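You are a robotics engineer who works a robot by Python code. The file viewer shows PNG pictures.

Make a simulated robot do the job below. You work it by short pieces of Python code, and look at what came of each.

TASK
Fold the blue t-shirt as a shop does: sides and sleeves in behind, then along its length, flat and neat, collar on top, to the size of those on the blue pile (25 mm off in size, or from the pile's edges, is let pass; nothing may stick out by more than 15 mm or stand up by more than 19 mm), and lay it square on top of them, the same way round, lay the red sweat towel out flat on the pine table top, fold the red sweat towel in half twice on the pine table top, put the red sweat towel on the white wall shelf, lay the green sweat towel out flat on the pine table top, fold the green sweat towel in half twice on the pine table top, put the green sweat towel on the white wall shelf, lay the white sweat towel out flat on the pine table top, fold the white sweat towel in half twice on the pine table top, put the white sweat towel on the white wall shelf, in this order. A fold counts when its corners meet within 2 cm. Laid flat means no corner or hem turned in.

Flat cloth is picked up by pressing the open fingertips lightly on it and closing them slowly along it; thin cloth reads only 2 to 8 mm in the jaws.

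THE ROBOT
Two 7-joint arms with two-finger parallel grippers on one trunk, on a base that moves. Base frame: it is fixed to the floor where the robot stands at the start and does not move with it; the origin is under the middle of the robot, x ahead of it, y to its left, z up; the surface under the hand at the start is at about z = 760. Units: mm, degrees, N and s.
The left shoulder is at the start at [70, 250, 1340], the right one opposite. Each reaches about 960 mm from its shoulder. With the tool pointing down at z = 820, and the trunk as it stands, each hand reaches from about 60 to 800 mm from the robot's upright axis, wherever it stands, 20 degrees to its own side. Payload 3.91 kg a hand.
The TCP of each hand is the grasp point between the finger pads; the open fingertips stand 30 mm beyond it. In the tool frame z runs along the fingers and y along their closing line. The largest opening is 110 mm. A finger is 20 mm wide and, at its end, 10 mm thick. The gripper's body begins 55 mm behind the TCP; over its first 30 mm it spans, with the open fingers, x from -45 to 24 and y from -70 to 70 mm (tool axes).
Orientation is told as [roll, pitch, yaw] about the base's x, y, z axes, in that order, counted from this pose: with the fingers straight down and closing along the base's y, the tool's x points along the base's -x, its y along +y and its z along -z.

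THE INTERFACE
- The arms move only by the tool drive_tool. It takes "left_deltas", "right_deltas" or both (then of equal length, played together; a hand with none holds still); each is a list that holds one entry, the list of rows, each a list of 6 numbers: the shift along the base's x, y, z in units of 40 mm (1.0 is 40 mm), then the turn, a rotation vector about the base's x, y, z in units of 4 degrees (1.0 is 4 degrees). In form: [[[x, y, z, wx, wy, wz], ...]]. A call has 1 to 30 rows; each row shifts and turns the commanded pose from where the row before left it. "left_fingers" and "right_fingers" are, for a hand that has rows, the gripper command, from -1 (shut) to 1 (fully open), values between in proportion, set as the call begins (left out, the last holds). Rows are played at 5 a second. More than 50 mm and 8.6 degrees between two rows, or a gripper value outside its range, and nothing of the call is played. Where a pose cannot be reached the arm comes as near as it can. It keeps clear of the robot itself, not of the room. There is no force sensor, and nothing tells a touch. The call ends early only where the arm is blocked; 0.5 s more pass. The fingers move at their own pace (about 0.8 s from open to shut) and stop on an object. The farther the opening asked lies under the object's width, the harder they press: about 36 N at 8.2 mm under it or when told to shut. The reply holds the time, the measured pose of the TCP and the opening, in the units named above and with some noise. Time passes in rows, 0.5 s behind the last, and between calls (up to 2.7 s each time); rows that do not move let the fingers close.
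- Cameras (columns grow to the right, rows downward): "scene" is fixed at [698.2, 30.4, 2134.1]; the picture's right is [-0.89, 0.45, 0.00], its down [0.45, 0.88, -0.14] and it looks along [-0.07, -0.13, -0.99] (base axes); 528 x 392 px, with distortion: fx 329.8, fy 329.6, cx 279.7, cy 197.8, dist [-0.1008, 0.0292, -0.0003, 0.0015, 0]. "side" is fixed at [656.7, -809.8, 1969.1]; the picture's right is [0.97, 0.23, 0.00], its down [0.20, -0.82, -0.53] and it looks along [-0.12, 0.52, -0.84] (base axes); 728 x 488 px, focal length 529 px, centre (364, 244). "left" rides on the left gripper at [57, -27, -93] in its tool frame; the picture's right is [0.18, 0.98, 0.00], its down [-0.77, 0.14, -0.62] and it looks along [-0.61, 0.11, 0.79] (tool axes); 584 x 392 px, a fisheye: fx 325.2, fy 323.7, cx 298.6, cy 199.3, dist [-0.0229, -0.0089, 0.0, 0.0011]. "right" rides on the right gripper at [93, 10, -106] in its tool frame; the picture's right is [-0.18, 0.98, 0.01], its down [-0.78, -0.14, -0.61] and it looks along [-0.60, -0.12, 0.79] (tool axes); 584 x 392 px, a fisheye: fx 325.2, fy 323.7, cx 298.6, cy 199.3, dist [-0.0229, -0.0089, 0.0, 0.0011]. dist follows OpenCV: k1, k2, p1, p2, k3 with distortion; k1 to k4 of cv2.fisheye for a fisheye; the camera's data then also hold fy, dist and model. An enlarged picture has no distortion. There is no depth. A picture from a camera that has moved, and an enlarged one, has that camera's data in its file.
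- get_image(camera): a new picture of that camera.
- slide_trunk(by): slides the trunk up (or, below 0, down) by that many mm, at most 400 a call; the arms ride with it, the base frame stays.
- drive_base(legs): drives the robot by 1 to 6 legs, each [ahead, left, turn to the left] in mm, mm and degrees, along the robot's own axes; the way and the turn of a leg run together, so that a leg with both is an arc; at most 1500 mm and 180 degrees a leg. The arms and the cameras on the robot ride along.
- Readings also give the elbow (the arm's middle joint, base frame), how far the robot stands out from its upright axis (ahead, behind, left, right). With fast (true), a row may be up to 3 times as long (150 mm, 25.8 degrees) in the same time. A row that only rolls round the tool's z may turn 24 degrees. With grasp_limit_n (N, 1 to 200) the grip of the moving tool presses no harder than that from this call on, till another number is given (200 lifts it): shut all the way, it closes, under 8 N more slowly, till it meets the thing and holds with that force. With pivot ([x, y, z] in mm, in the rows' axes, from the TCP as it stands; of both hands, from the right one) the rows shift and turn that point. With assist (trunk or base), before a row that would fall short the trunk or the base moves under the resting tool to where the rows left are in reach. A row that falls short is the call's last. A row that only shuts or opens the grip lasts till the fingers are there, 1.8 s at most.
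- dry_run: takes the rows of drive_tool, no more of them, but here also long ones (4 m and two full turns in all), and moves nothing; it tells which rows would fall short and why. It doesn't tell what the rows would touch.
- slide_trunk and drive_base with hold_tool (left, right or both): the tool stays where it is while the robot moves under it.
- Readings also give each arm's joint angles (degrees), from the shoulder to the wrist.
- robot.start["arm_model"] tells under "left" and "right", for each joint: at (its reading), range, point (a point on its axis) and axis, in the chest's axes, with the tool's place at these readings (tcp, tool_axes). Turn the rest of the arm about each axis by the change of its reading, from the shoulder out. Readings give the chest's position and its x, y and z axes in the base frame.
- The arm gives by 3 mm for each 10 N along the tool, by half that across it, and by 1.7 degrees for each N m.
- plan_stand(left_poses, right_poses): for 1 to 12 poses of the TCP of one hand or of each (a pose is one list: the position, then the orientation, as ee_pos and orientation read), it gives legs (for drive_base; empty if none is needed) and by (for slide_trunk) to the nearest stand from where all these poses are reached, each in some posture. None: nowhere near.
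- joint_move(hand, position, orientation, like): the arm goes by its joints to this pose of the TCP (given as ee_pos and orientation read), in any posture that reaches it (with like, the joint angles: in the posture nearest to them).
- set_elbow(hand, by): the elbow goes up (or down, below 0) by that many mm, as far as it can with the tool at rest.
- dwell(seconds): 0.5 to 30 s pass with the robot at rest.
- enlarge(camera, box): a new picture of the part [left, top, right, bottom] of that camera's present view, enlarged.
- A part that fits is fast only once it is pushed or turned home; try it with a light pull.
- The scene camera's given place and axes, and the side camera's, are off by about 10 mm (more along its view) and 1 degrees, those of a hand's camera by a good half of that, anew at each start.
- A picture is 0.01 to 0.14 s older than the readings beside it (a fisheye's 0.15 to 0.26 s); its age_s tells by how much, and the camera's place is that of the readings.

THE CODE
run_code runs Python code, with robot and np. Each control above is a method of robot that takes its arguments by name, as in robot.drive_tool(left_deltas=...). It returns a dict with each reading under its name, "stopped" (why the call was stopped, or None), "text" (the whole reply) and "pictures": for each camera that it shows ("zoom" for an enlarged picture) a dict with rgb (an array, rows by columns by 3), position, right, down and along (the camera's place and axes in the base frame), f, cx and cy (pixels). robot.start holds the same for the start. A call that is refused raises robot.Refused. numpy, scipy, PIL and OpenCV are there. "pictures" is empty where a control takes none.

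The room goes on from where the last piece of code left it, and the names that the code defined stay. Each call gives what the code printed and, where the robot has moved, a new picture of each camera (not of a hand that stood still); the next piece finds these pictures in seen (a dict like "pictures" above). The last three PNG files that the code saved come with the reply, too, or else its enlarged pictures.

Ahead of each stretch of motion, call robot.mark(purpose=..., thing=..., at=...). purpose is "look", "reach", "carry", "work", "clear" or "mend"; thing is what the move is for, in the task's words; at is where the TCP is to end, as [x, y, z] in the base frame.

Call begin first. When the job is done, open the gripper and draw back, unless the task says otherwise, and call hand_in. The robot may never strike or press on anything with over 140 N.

Request:
begin()

```text
The code runs in /workdir/runs/start0.
time_s: 0.0
left_ee_pos: [492.2, -87.0, 1411.1]
left_orientation: [-0.2, -0.3, -0.2]
left_grip_width: 110.0
left_joint angles: [110.8, 5.0, -75.3, 85.1, -70.3, 107.0, -94.5]
left_elbow: [442.1, 265.9, 1486.9]
right_ee_pos: [383.7, -412.2, 1275.2]
right_orientation: [0.5, 0.4, 0.1]
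right_grip_width: 110.0
right_joint angles: [4.6, 109.9, 7.3, 128.4, 113.4, -86.9, 38.2]
right_elbow: [79.1, -625.1, 1479.9]
trunk travel left (down, up): [-775.0, 165.0]
robot x, y, heading: [4.3, -1.8, 0.1]
stands out: [540.0, 290.0, 330.0, 710.0]
chest position: [4.1, -2.4, 1339.8]
chest axes: [[1.0, 0.0, -0.0031], [0.0, 1.0, 0.0019], [0.0031, -0.0019, 1.0]]
at 0 s; pictures: scene, right, left, side
```

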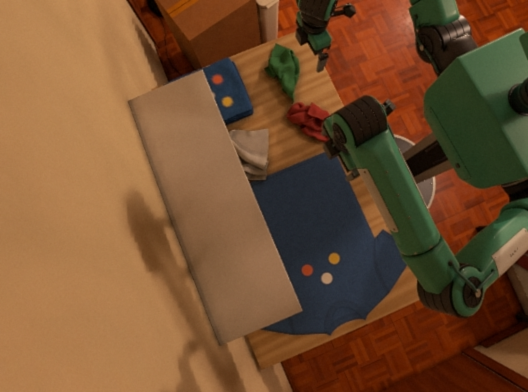

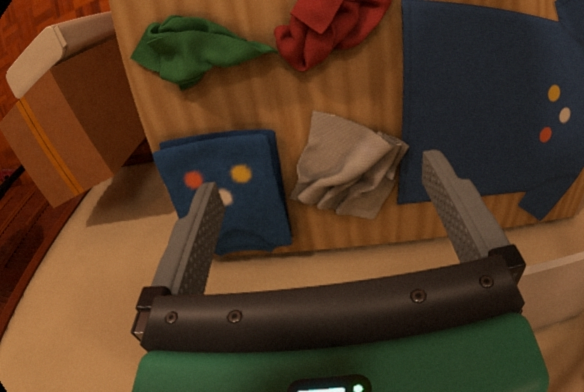

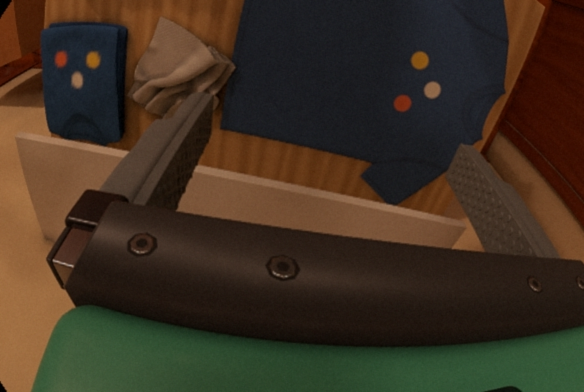

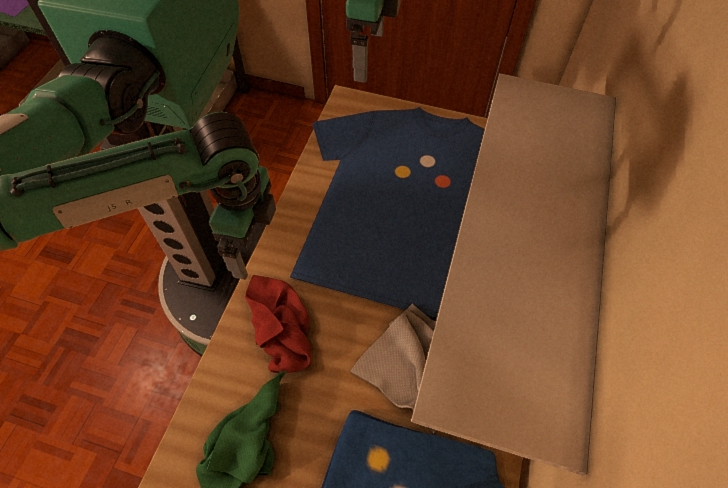

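```python
import json
s=robot.start
for k,v in s.items():
    if k not in('pictures',): print(k, v)
for k,v in s['pictures'].items():
    print(k,{a:(b if a!='rgb' else b.shape) for a,b in v.items()})
```

```text
stopped None
text time_s: 0.0
left_ee_pos: [492.2, -87.0, 1411.1]
left_orientation: [-0.2, -0.3, -0.2]
left_grip_width: 110.0
left_joint angles: [110.8, 5.0, -75.3, 85.1, -70.3, 107.0, -94.5]
left_elbow: [442.1, 265.9, 1486.9]
right_ee_pos: [383.7, -412.2, 1275.2]
right_orientation: [0.5, 0.4, 0.1]
right_grip_width: 110.0
right_joint angles: [4.6, 109.9, 7.3, 128.4, 113.4, -86.9, 38.2]
right_elbow: [79.1, -625.1, 1479.9]
trunk travel left (down, up): [-775.0, 165.0]
robot x, y, heading: [4.3, -1.8, 0.1]
stands out: [540.0, 290.0, 330.0, 710.0]
chest position: [4.1, -2.4, 1339.8]
chest axes: [[1.0, 0.0, -0.0031], [0.0, 1.0, 0.0019], [0.0031, -0.0019, 1.0]]
time_s 0.0
left_ee_pos [492.2, -87.0, 1411.1]
left_orientation [-0.2, -0.3, -0.2]
left_grip_width 110.0
left_joint angles [110.8, 5.0, -75.3, 85.1, -70.3, 107.0, -94.5]
left_elbow [442.1, 265.9, 1486.9]
right_ee_pos [383.7, -412.2, 1275.2]
right_orientation [0.5, 0.4, 0.1]
right_grip_width 110.0
right_joint angles [4.6, 109.9, 7.3, 128.4, 113.4, -86.9, 38.2]
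right_elbow [79.1, -625.1, 1479.9]
trunk travel left (down, up) [-775.0, 165.0]
robot x, y, heading [4.3, -1.8, 0.1]
stands out [540.0, 290.0, 330.0, 710.0]
chest position [4.1, -2.4, 1339.8]
chest axes [[1.0, 0.0, -0.0031], [0.0, 1.0, 0.0019], [0.0031, -0.0019, 1.0]]
arm_model {'left': {'at': [110.78, 5.01, -75.27, 85.06, -70.26, 106.96, -94.51], 'range': [[-66.0, 170.0], [-23.0, 147.0], [-147.0, 147.0], [2.0, 144.0], [-164.0, 164.0], [-115.0, 115.0], [-172.0, 172.0]], 'point': [[65.9, 176.9, 0.2], [65.9, 252.5, 0.1], [177.5, 263.1, 42.8], [437.7, 268.4, 147.9], [464.4, 159.1, 190.0], [481.5, -80.3, 265.2], [482.1, -80.7, 210.2]], 'axis': [[0.0, -1.0, 0.0019], [-0.3577, 0.0017, 0.9338], [-0.9303, -0.0879, -0.3562], [0.3667, -0.2549, -0.8948], [-0.0681, 0.9518, -0.2991], [0.9972, 0.0745, 0.01], [-0.0105, 0.007, 0.9999]], 'slides': [False, False, False, False, False, False, False], 'tcp': [483.5, -81.7, 75.2], 'tool_axes': [[-0.9999, 0.0042, -0.0106], [0.0043, 1.0, -0.0069], [0.0105, -0.007, -0.9999]]}, 'right': {'at': [4.62, 109.87, 7.34, 128.4, 113.41, -86.89, 38.16], 'range': [[-66.0, 170.0], [-23.0, 147.0], [-147.0, 147.0], [2.0, 144.0], [-164.0, 164.0], [-115.0, 115.0], [-172.0, 172.0]], 'point': [[65.9, -171.9, 0.9], [65.9, -247.5, 1.0], [62.4, -360.3, 41.9], [74.0, -622.5, 141.3], [178.6, -563.6, 142.9], [376.0, -408.0, 129.6], [375.9, -407.8, 74.6]], 'axis': [[0.0, -1.0, 0.0019], [-0.9965, -0.0002, -0.0837], [-0.0284, -0.9398, 0.3405], [-0.2054, 0.3389, 0.9181], [0.7843, 0.6181, -0.0527], [0.6188, -0.7856, -0.0044], [-0.0014, 0.0044, -1.0]], 'slides': [False, False, False, False, False, False, False], 'tcp': [375.7, -407.2, -60.4], 'tool_axes': [[-1.0, -0.0012, 0.0014], [-0.0012, 1.0, 0.0044], [-0.0014, 0.0044, -1.0]]}}
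scene {'position': array([ 698.2,   30.4, 2134.1]), 'right': array([-0.8925,  0.451 ,  0.    ]), 'down': array([ 0.4463,  0.8832, -0.1441]), 'along': array([-0.065 , -0.1286, -0.9896]), 'f': 329.8, 'cx': 279.7, 'cy': 197.8, 'fy': 329.6, 'dist': array([-0.1008,  0.0292, -0.0003,  0.0015,  0.    ]), 'model': 'radial', 'age_s': 0.022, 'rgb': (392, 528, 3)}
right {'position': array([ 290.2, -403.9, 1381.3]), 'right': array([0.182 , 0.9833, 0.001 ]), 'down': array([ 0.7841, -0.1458,  0.6033]), 'along': array([ 0.5934, -0.1089, -0.7975]), 'f': 325.2, 'cx': 298.6, 'cy': 199.3, 'fy': 323.7, 'dist': array([-0.0229, -0.0089,  0.    ,  0.0011]), 'model': 'fisheye', 'age_s': 0.206, 'rgb': (392, 584, 3)}
left {'position': array([ 434.2, -113.1, 1504.2]), 'right': array([-0.1802,  0.9836, -0.0037]), 'down': array([0.7707, 0.1435, 0.6208]), 'along': array([ 0.6111,  0.1091, -0.7839]), 'f': 325.2, 'cx': 298.6, 'cy': 199.3, 'fy': 323.7, 'dist': array([-0.0229, -0.0089,  0.    ,  0.0011]), 'model': 'fisheye', 'age_s': 0.237, 'rgb': (392, 584, 3)}
side {'position': array([ 656.7, -809.8, 1969.1]), 'right': array([0.9724, 0.2333, 0.    ]), 'down': array([ 0.1971, -0.8216, -0.5349]), 'along': array([-0.1248,  0.5201, -0.8449]), 'f': 529.2, 'cx': 364.0, 'cy': 244.0, 'age_s': 0.038, 'rgb': (488, 728, 3)}
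at 0 s; pictures: none, as the robot has not moved
```

```python
import cv2, numpy as np, os
from PIL import Image
from scipy.spatial.transform import Rotation as Rot
np.set_printoptions(precision=1,suppress=True,linewidth=160)
def camR(p): return np.array([p['right'],p['down'],p['along']],float)
def Kof(p): return np.array([[p['f'],0,p['cx']],[0,p.get('fy',p['f']),p['cy']],[0,0,1.]])
def proj(p,X):
    X=np.asarray(X,float); sh=X.shape[:-1]; X=X.reshape(-1,3)
    c=(X-np.asarray(p['position']))@camR(p).T
    z=np.maximum(c[:,2],1e-6); x=c[:,0]/z; y=c[:,1]/z
    m=p.get('model')
    if m=='fisheye':
        k=p['dist']; rr=np.hypot(c[:,0],c[:,1]); th=np.arctan2(rr,c[:,2])
        td=th*(1+k[0]*th**2+k[1]*th**4+k[2]*th**6+k[3]*th**8)
        x=c[:,0]/np.maximum(rr,1e-9)*td; y=c[:,1]/np.maximum(rr,1e-9)*td
    elif m=='radial':
        k1,k2,p1,p2,k3=p['dist']; r2=x*x+y*y; f=1+k1*r2+k2*r2**2+k3*r2**3
        x,y=x*f+2*p1*x*y+p2*(r2+2*x*x), y*f+p1*(r2+2*y*y)+2*p2*x*y
    return np.stack([p['f']*x+p['cx'],p.get('fy',p['f'])*y+p['cy']],-1).reshape(sh+(2,))
def ray(p,uv):
    uv=np.asarray(uv,float).reshape(-1,1,2); m=p.get('model')
    if m=='fisheye': n=cv2.fisheye.undistortPoints(uv,Kof(p),np.asarray(p['dist'],float).reshape(4,1))
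    elif m=='radial': n=cv2.undistortPointsIter(uv,Kof(p),np.asarray(p['dist'],float),None,None,(3,50,1e-9))
    else: n=(uv-[p['cx'],p['cy']])/[p['f'],p.get('fy',p['f'])]
    n=n.reshape(-1,2); d=np.c_[n,np.ones(len(n))]@camR(p)
    return d/np.linalg.norm(d,axis=1,keepdims=True)
def hit(p,uv,z):
    d=ray(p,uv); o=np.asarray(p['position'],float)
    r=o+d*((z-o[2])/d[:,2])[:,None]
    return r[0] if np.ndim(uv)==1 else r
def tri(obs):
    A=np.zeros((3,3));b=np.zeros(3)
    for p,uv in obs:
        d=ray(p,uv)[0];M=np.eye(3)-np.outer(d,d);A+=M;b+=M@np.asarray(p['position'],float)
    X=np.linalg.solve(A,b)
    return X,[np.round(proj(p,X)-uv,1) for p,uv in obs]
def save(a,n): Image.fromarray(np.clip(a,0,255).astype(np.uint8)).save(n)
def bright(a,g=0.7):
    return (255*(np.clip(a,0,255)/255.)**g).astype(np.uint8)
def ortho(p,x0,x1,y0,y1,z,s=1.0,grid=50,g=0.7):
    # top view: picture up = +x, picture right = -y
    xs=np.arange(x1,x0,-1/s); ys=np.arange(y1,y0,-1/s)
    Y,X=np.meshgrid(ys,xs); uv=proj(p,np.stack([X,Y,np.full_like(X,z)],-1)).astype(np.float32)
    im=cv2.remap(np.ascontiguousarray(p['rgb']),uv[...,0],uv[...,1],cv2.INTER_CUBIC)
    im=bright(im,g).copy()
    if grid:
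        ov=im.copy()
        for x in range(int(np.ceil(x0/grid))*grid,int(x1)+1,grid):
            r=int(round((x1-x)*s)); cv2.line(ov,(0,r),(im.shape[1],r),(255,255,255),1)
        for y in range(int(np.ceil(y0/grid))*grid,int(y1)+1,grid):
            c=int(round((y1-y)*s)); cv2.line(ov,(c,0),(c,im.shape[0]),(255,255,255),1)
        im=cv2.addWeighted(im,0.78,ov,0.22,0)
        st=grid if grid*s>=40 else 2*grid
        for x in range(int(np.ceil(x0/st))*st,int(x1)+1,st):
            cv2.putText(im,str(x),(2,int(round((x1-x)*s))+4),0,0.4,(255,255,0),1)
        for y in range(int(np.ceil(y0/st))*st,int(y1)+1,st):
            cv2.putText(im,str(y),(int(round((y1-y)*s))-14,12),0,0.4,(255,255,0),1)
    return im
P0=robot.start['pictures']
save(ortho(P0['side'],150,1150,-950,750,760,0.8),'a.png')
save(ortho(P0['scene'],150,1150,-950,750,760,0.8),'b.png')
save(ortho(P0['right'],150,1150,-950,750,760,0.8),'c.png')
```

```text
at 0 s; pictures: a.png, b.png, c.png
```

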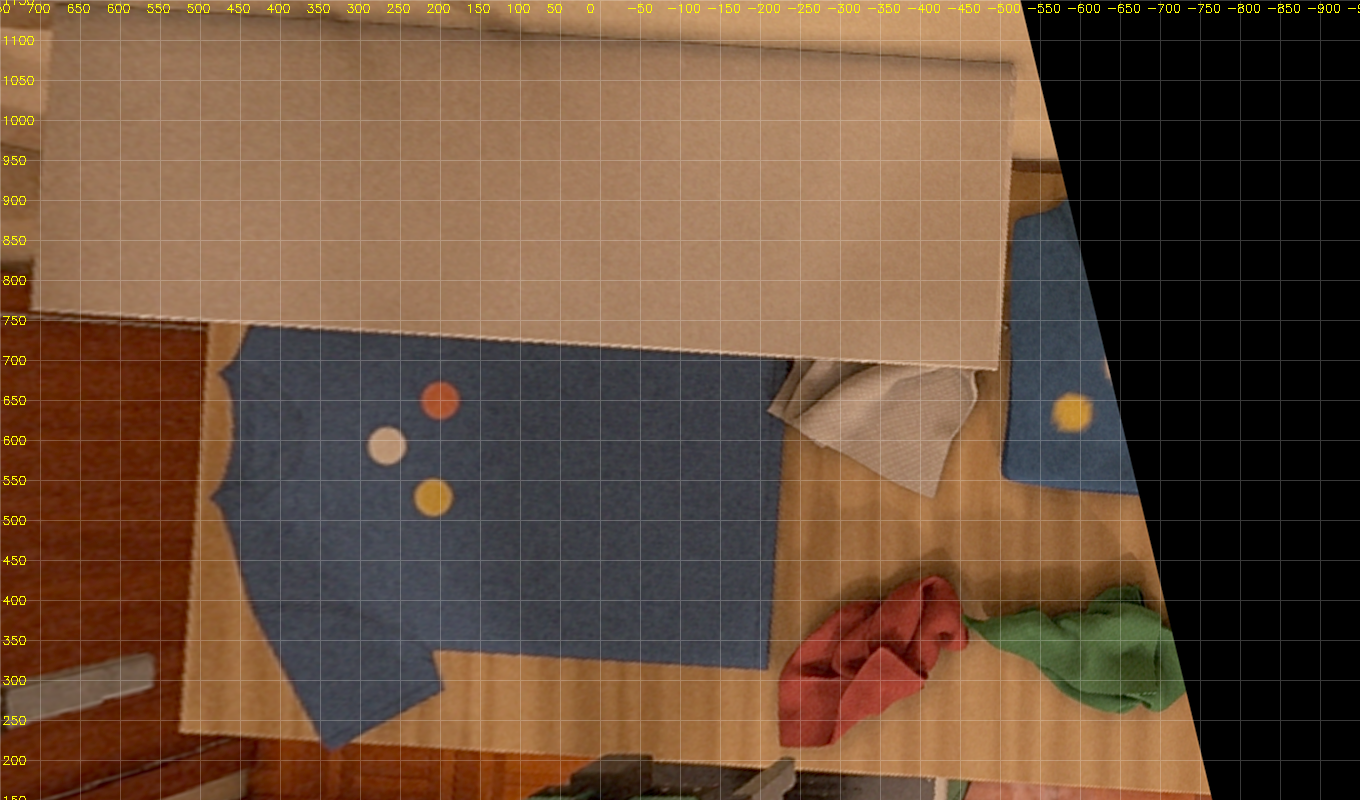

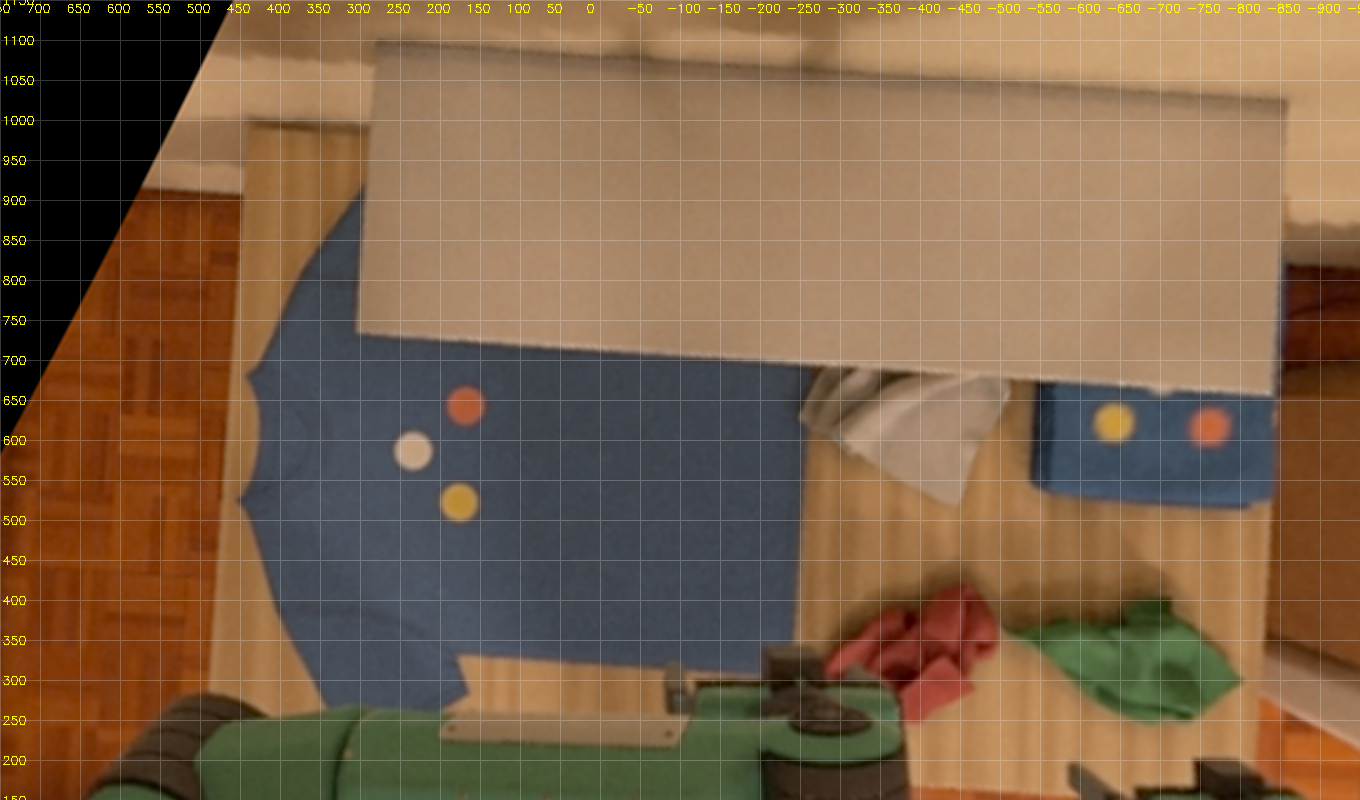

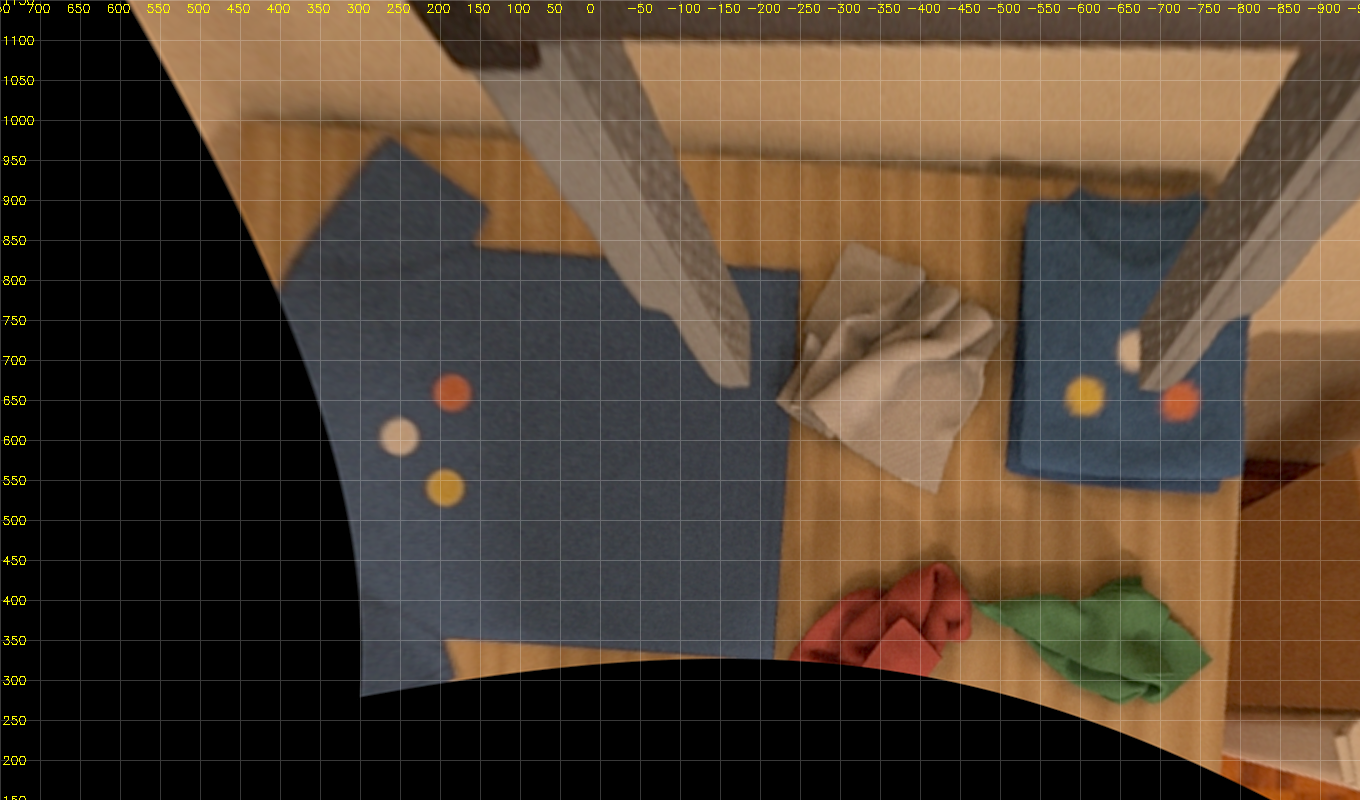

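```python
def zoom(cam,box,name=None,g=0.7):
    r=robot.enlarge(camera=cam,box=box); p=r['pictures']['zoom']
    if name: save(bright(p['rgb'],g),name)
    return p
Z1=zoom('left',[0,0,200,170],'a.png')
Z2=zoom('right',[130,100,330,280],'b.png')
Z3=zoom('side',[290,340,540,488],'c.png')
for z in (Z1,Z2,Z3): print({a:(b if a!='rgb' else b.shape) for a,b in z.items()})
```

```text
{'position': array([ 434.2, -113.1, 1504.2]), 'right': array([-0.2,  1. , -0. ]), 'down': array([0.8, 0.1, 0.6]), 'along': array([ 0.6,  0.1, -0.8]), 'f': 284.8, 'cx': 610.5, 'cy': 610.5, 'age_s': 0.237, 'rgb': (584, 584, 3)}
{'position': array([ 290.2, -403.9, 1381.3]), 'right': array([0.2, 1. , 0. ]), 'down': array([ 0.8, -0.1,  0.6]), 'along': array([ 0.6, -0.1, -0.8]), 'f': 835.2, 'cx': 500.2, 'cy': 321.3, 'age_s': 0.206, 'rgb': (584, 584, 3)}
{'position': array([ 656.7, -809.8, 1969.1]), 'right': array([1. , 0.2, 0. ]), 'down': array([ 0.2, -0.8, -0.5]), 'along': array([-0.1,  0.5, -0.8]), 'f': 1541.0, 'cx': 215.5, 'cy': -222.5, 'age_s': 0.038, 'rgb': (488, 728, 3)}
at 0 s; pictures: a.png, b.png, c.png
```

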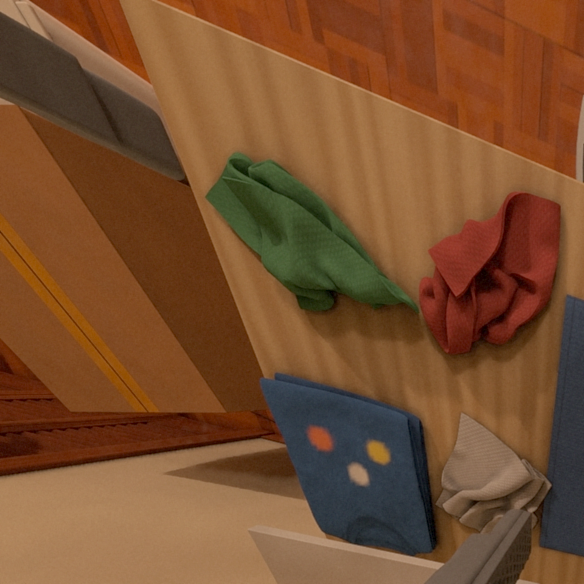

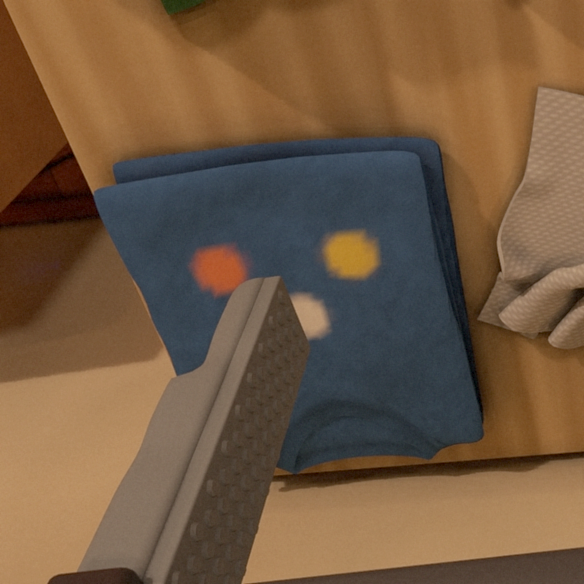

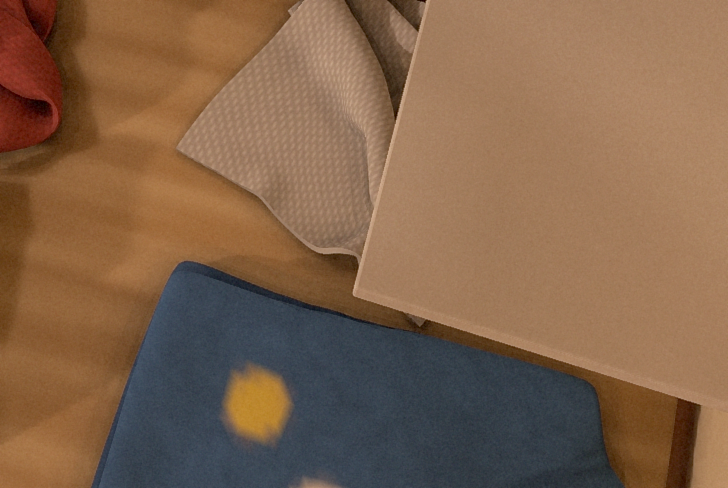

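```python
def up(p,s=2,g=0.7,box=None,step=50):
    im=bright(p['rgb'],g)
    if box is None: box=[0,0,im.shape[1],im.shape[0]]
    l,t,r,b=box
    im=cv2.resize(im[t:b,l:r],None,fx=s,fy=s,interpolation=cv2.INTER_CUBIC)
    for u in range(int(np.ceil(l/step))*step,r,step):
        c=int((u-l+0.5)*s); cv2.line(im,(c,0),(c,8),(255,255,0),1); cv2.putText(im,str(u),(c-10,20),0,0.4,(255,255,0),1)
    for v in range(int(np.ceil(t/step))*step,b,step):
        c=int((v-t+0.5)*s); cv2.line(im,(0,c),(8,c),(255,255,0),1); cv2.putText(im,str(v),(10,c+4),0,0.4,(255,255,0),1)
    return im
ZS=zoom('scene',[100,20,440,392])
ZD=zoom('side',[140,60,640,488])
ZL=zoom('left',[0,0,584,260])
ZR=zoom('right',[100,0,584,280])
for z in (ZS,ZD,ZL,ZR): print({a:(b if a!='rgb' else b.shape) for a,b in z.items()})
save(up(ZS,2),'a.png');save(up(ZD,2),'b.png');save(up(ZL,2),'c.png')
```

```text
{'position': array([ 698.2,   30.4, 2134.1]), 'right': array([-0.9,  0.5,  0. ]), 'down': array([ 0.4,  0.9, -0.1]), 'along': array([-0.1, -0.1, -1. ]), 'f': 327.9, 'cx': 275.3, 'cy': 187.0, 'age_s': 0.022, 'rgb': (393, 528, 3)}
{'position': array([ 656.7, -809.8, 1969.1]), 'right': array([1. , 0.2, 0. ]), 'down': array([ 0.2, -0.8, -0.5]), 'along': array([-0.1,  0.5, -0.8]), 'f': 603.4, 'cx': 334.4, 'cy': 209.8, 'age_s': 0.038, 'rgb': (488, 728, 3)}
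{'position': array([ 434.2, -113.1, 1504.2]), 'right': array([-0.2,  1. , -0. ]), 'down': array([0.8, 0.1, 0.6]), 'along': array([ 0.6,  0.1, -0.8]), 'f': 152.9, 'cx': 327.6, 'cy': 327.6, 'age_s': 0.237, 'rgb': (584, 584, 3)}
{'position': array([ 290.2, -403.9, 1381.3]), 'right': array([0.2, 1. , 0. ]), 'down': array([ 0.8, -0.1,  0.6]), 'along': array([ 0.6, -0.1, -0.8]), 'f': 229.8, 'cx': 198.7, 'cy': 384.1, 'age_s': 0.206, 'rgb': (584, 584, 3)}
at 0 s; pictures: a.png, b.png, c.png
```

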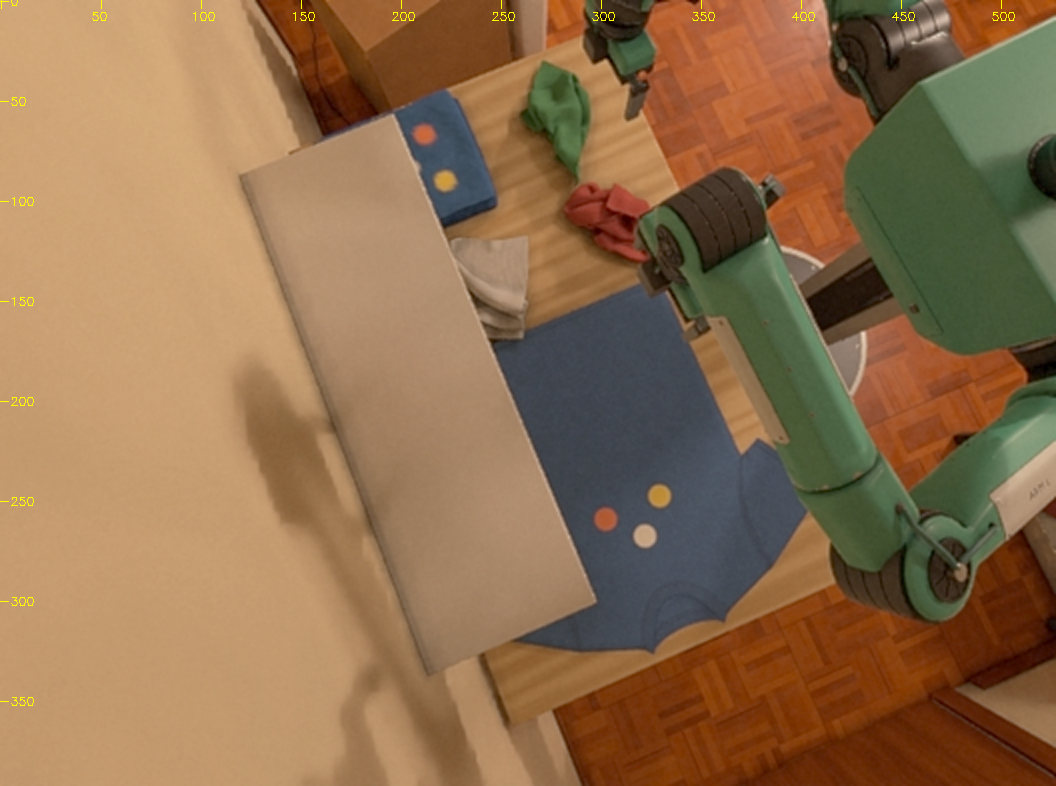

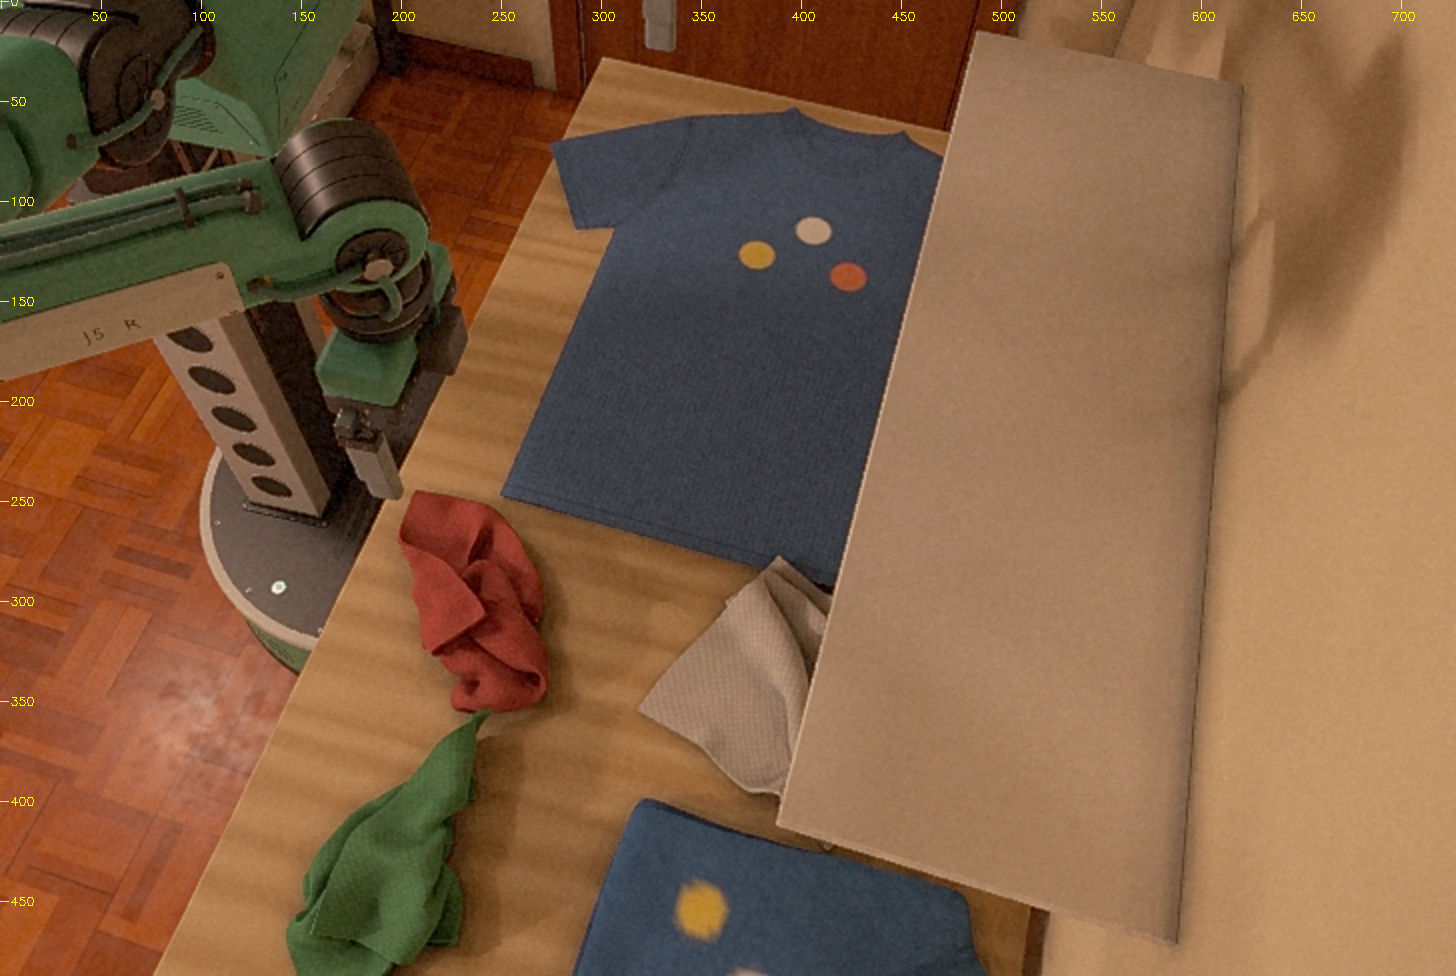

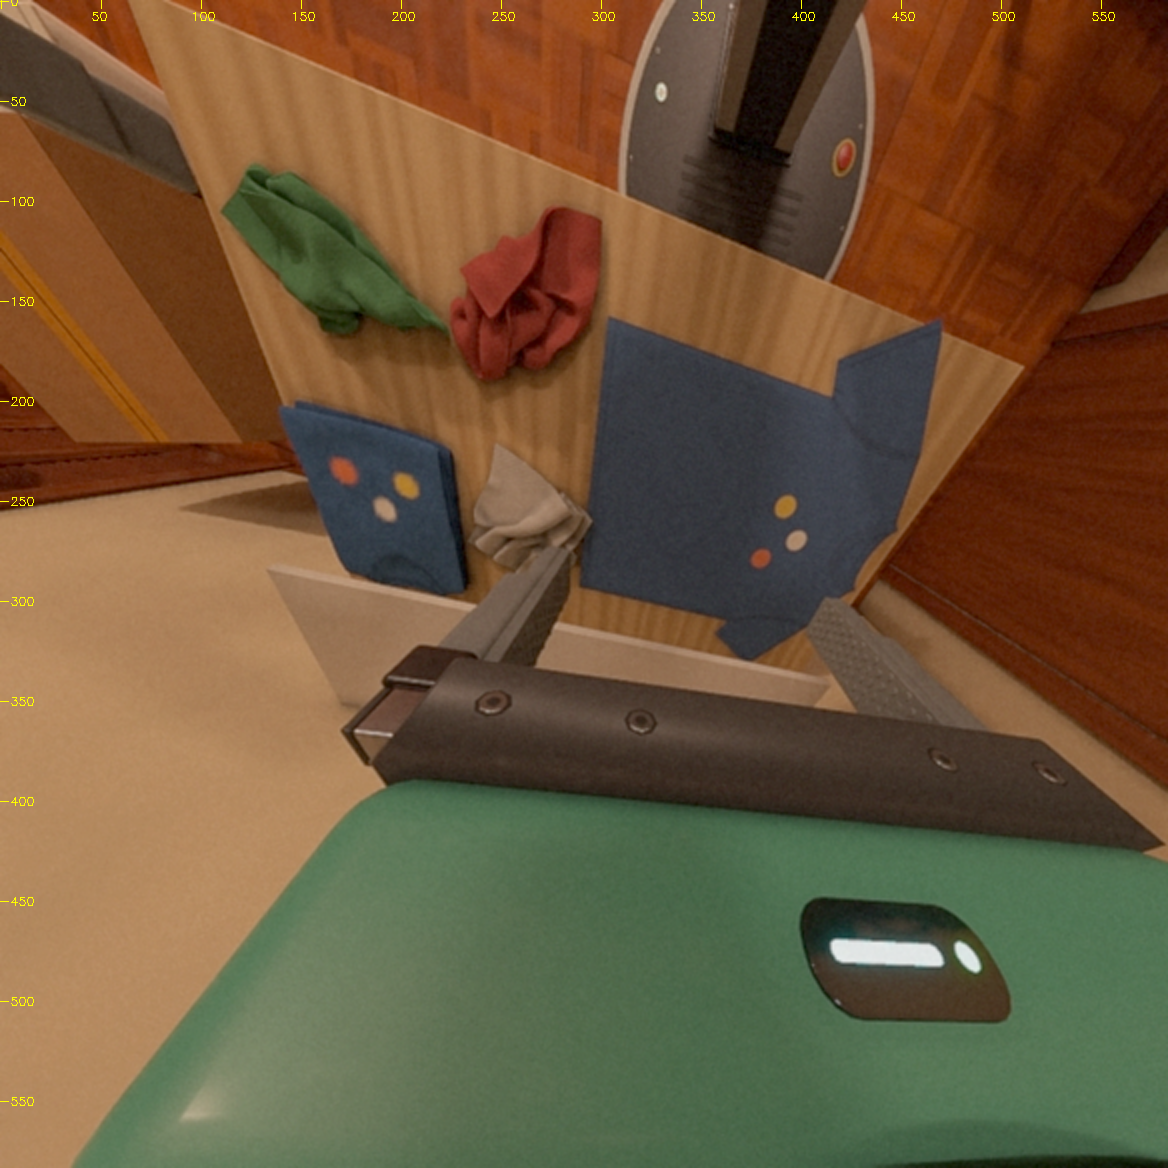

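```python
save(up(ZR,2),'a.png')
ZL2=zoom('left',[200,0,520,220]); save(up(ZL2,2),'b.png')
ZR2=zoom('right',[120,0,420,260]); save(up(ZR2,2),'c.png')
```

```text
at 0 s; pictures: a.png, b.png, c.png
```

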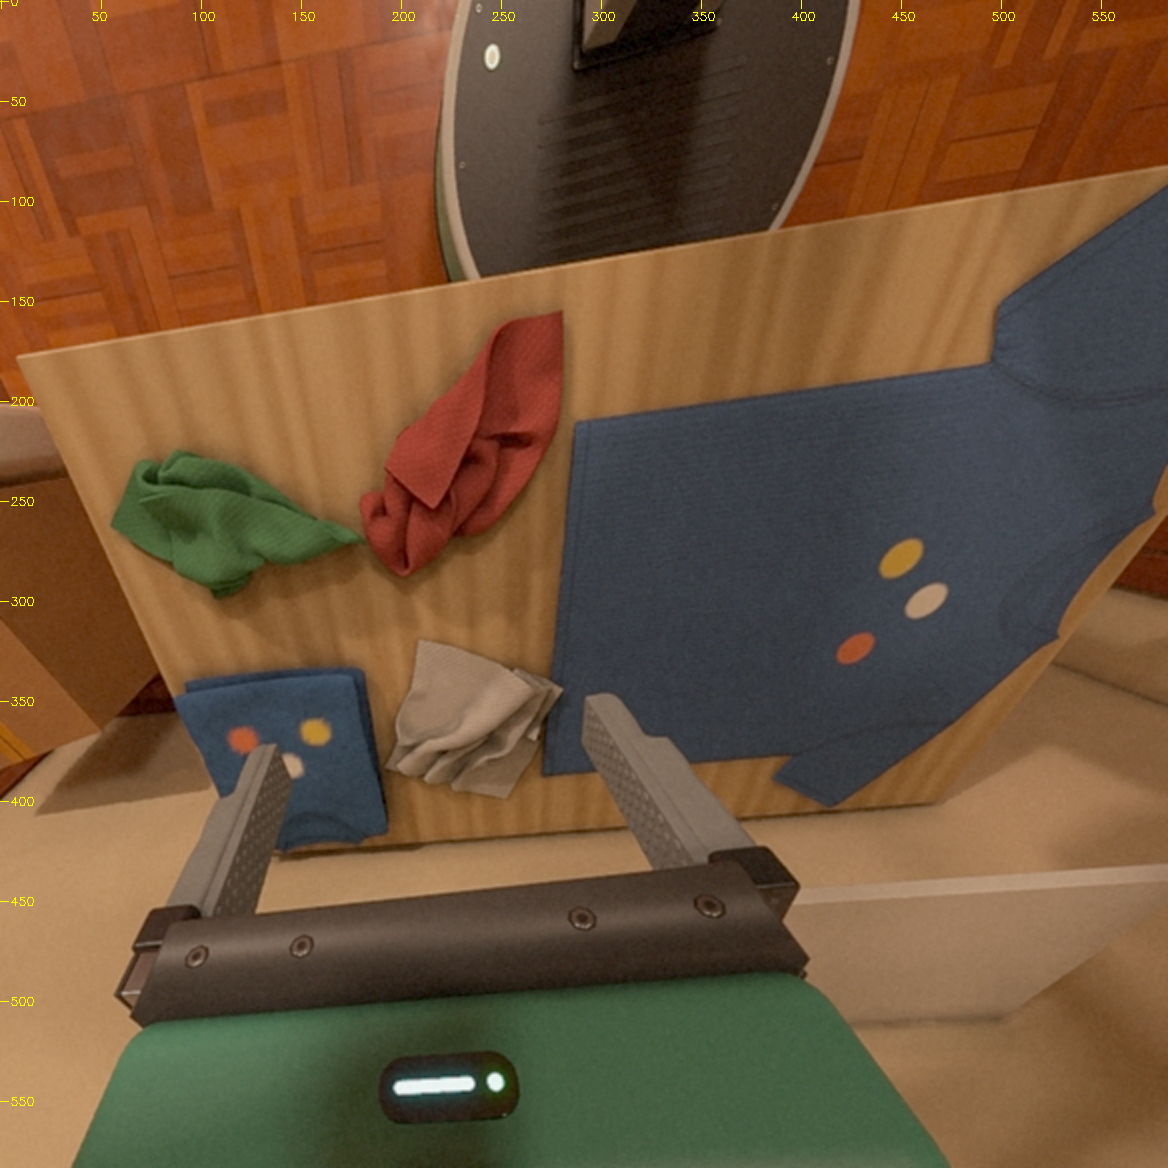

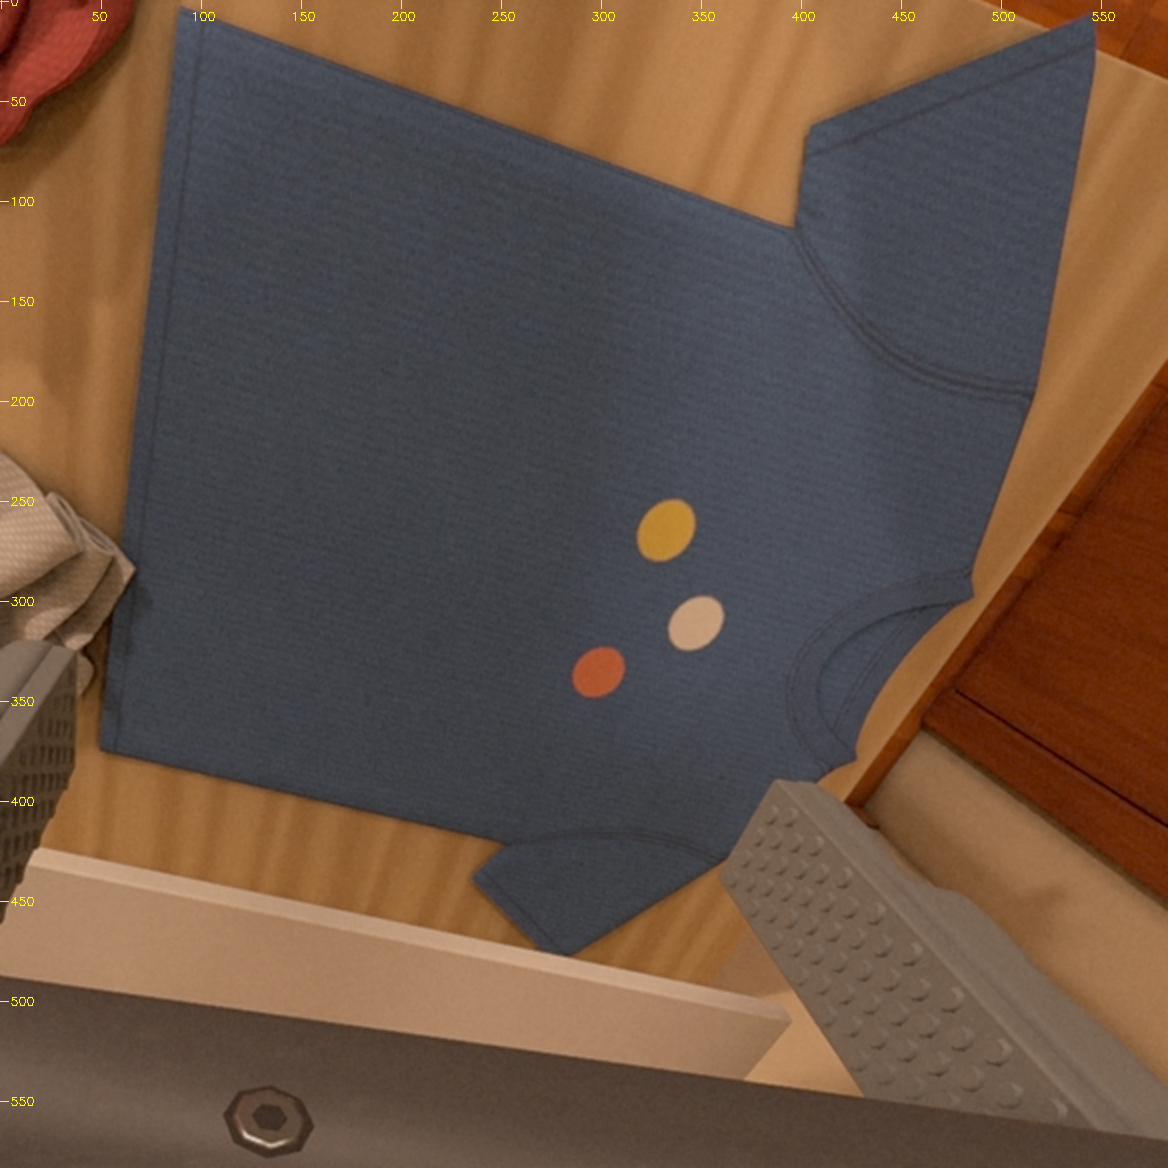

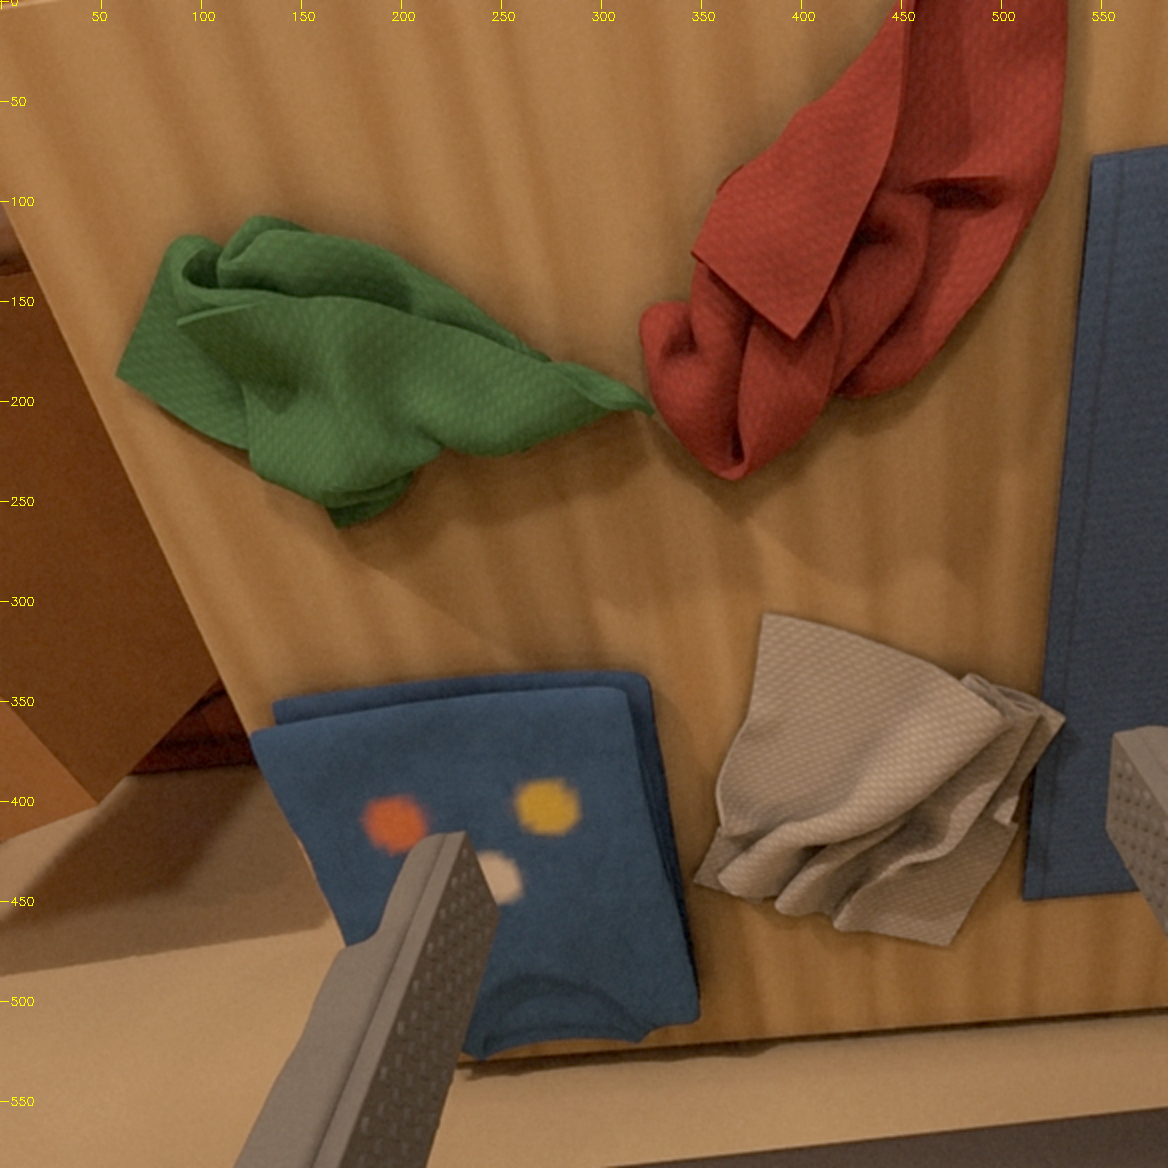

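```python
from scipy.optimize import least_squares
OBS=[]
def addobs(cam,p,d,s=2):
    for k,v in d.items(): OBS.append((cam,p,k,np.array(v,float)/s))
addobs('scene',ZS,dict(y=(659,495.5),w=(644.5,536),r=(605.5,519),py=(445,181),pr=(424,134),cn=(725,621),cf=(654,652),an=(741,456),sln=(758,439),wt=(528,237),SFL=(595,600),SFR=(394,113),SBR=(241,176),SBL=(428,675),TFL=(510,726)))
addobs('side',ZD,dict(y=(757,255),w=(813.5,230.5),r=(848.5,276.5),py=(702,910),cn=(794,108),cf=(903,131),an=(614,228),sln=(577,229),sun=(552,144),hn=(501,495),wt=(638,709),SFL=(976,31),SFR=(778,821),SBR=(1178,941),SBL=(1243,85),TNL=(603,58),rc=(414,491),rt=(484,613)))
addobs('left',ZL,dict(py=(406,485),pr=(343,470),wt=(496,443),TNL=(1024,367),SFR=(269,570),rc=(601,219),rt=(492,318),gc=(221,209)))
addobs('left',ZL2,dict(y=(666,530),w=(696,623),r=(599,672),hn=(180,6),hf=(100,749),an=(795,229),sln=(810,126),sun=(1096,14),cn=(974,597),cf=(857,760),af=(507,844),slf=(472,879),suf=(565,958),SFL=(792,1021)))
addobs('right',ZR,dict(y=(901.5,558),w=(926.5,601),r=(855,648),py=(315.5,731.5),pr=(242.5,739.5),an=(991,363),sln=(1001,302),hn=(576,422),hf=(544,775),af=(791,755),slf=(774,777),suf=(833,807),cf=(1060,638),cn=(1155,514),wt=(419,640),TFL=(937,803),gc=(111,524),rc=(563,310),rt=(435,507)))
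cams=['scene','side','left','right']
def corr(p,c):
    q=dict(p); R=Rot.from_rotvec(np.radians(c[3:])).as_matrix()
    M=camR(p)
    u,_,vt=np.linalg.svd(M); M=u@vt
    # correction in the camera's own axes
    M2=(M.T@R).T
    q['position']=np.asarray(p['position'],float)+M.T@c[:3]
    q['right'],q['down'],q['along']=M2
    return q
names=sorted({o[2] for o in OBS})
X0={n:tri([(o[1],o[3]) for o in OBS if o[2]==n])[0] for n in names}
flat=['y','w','r','hn','hf','an','af','sln','slf','suf','cn','cf']
def unpack(v):
    C={c:v[6*i:6*i+6] for i,c in enumerate(cams)}
    X={n:v[25+3*i:28+3*i] for i,n in enumerate(names)}
    return C,v[24],X
def res(v):
    C,zt,X=unpack(v); r=[]
    for cam,p,n,uv in OBS: r+=list((proj(corr(p,C[cam]),X[n])-uv)/0.6)
    for c in cams:
        k=1 if c in('scene','side') else 0.6
        r+=list(C[c][:3]/(8*k))+list(C[c][3:]/(0.7*k))
    for n in flat: r.append((X[n][2]-zt-3)/1.5)
    for n in ('TFL','TNL'): r.append((X[n][2]-zt)/1)
    for n in ('SFR','SBR','SBL'): r.append((X[n][2]-X['SFL'][2])/1)
    r.append((zt-760)/5)
    return np.array(r)
v0=np.r_[np.zeros(24),760,np.concatenate([X0[n] for n in names])]
sol=least_squares(res,v0,loss='soft_l1')
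CC,zt,XX=unpack(sol.x)
print(zt,np.sqrt(np.mean(res(sol.x)**2)))
for c in cams: print(c,np.round(CC[c],2).tolist())
for n in names: print(n,XX[n])
```

```text
760.2561648067845 0.5810882062611935
scene [-3.01, 12.59, 1.34, -0.45, -0.3, -0.14]
side [0.38, 1.26, 1.75, -0.27, 0.3, 0.12]
left [-0.23, -2.15, 2.38, 0.07, -0.12, -0.14]
right [-1.77, 1.28, -10.68, -0.35, -0.26, -0.19]
SBL [1009.9  231.  1116.7]
SBR [ 954.6 -606.  1116.8]
SFL [ 740.6  248.3 1116.8]
SFR [ 685.9 -590.5 1116.7]
TFL [1012.5  456.7  760.3]
TNL [253.8 507.8 760.3]
af [848.3 163.1 762.8]
an [351.9 197.  763. ]
cf [695.9 460.2 763.8]
cn [541.8 470.3 763. ]
gc [ 322.5 -766.2  772. ]
hf [ 817.8 -249.5  763.5]
hn [ 324.7 -217.   763.1]
pr [ 638.  -722.6  788.3]
py [ 642.8 -602.   793. ]
r [661.2 186.5 763.2]
rc [ 232.6 -235.3  766.5]
rt [ 367.9 -381.2  824.9]
slf [895.1 142.6 763.5]
sln [304.4 180.4 763.3]
suf [982.  276.2 763. ]
sun [231.  317.9 768.2]
w [605.4 251.7 763.5]
wt [ 537.5 -422.3  762.5]
y [541.  194.1 763.5]
at 0 s; pictures: none, as the robot has not moved
```

```python
import time
A=zoom('side',[400,90,500,150],'a.png'); B=zoom('side',[280,250,360,305],'b.png'); C_=zoom('left',[440,60,530,150],'c.png')
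```

```text
at 0 s; pictures: a.png, b.png, c.png
```

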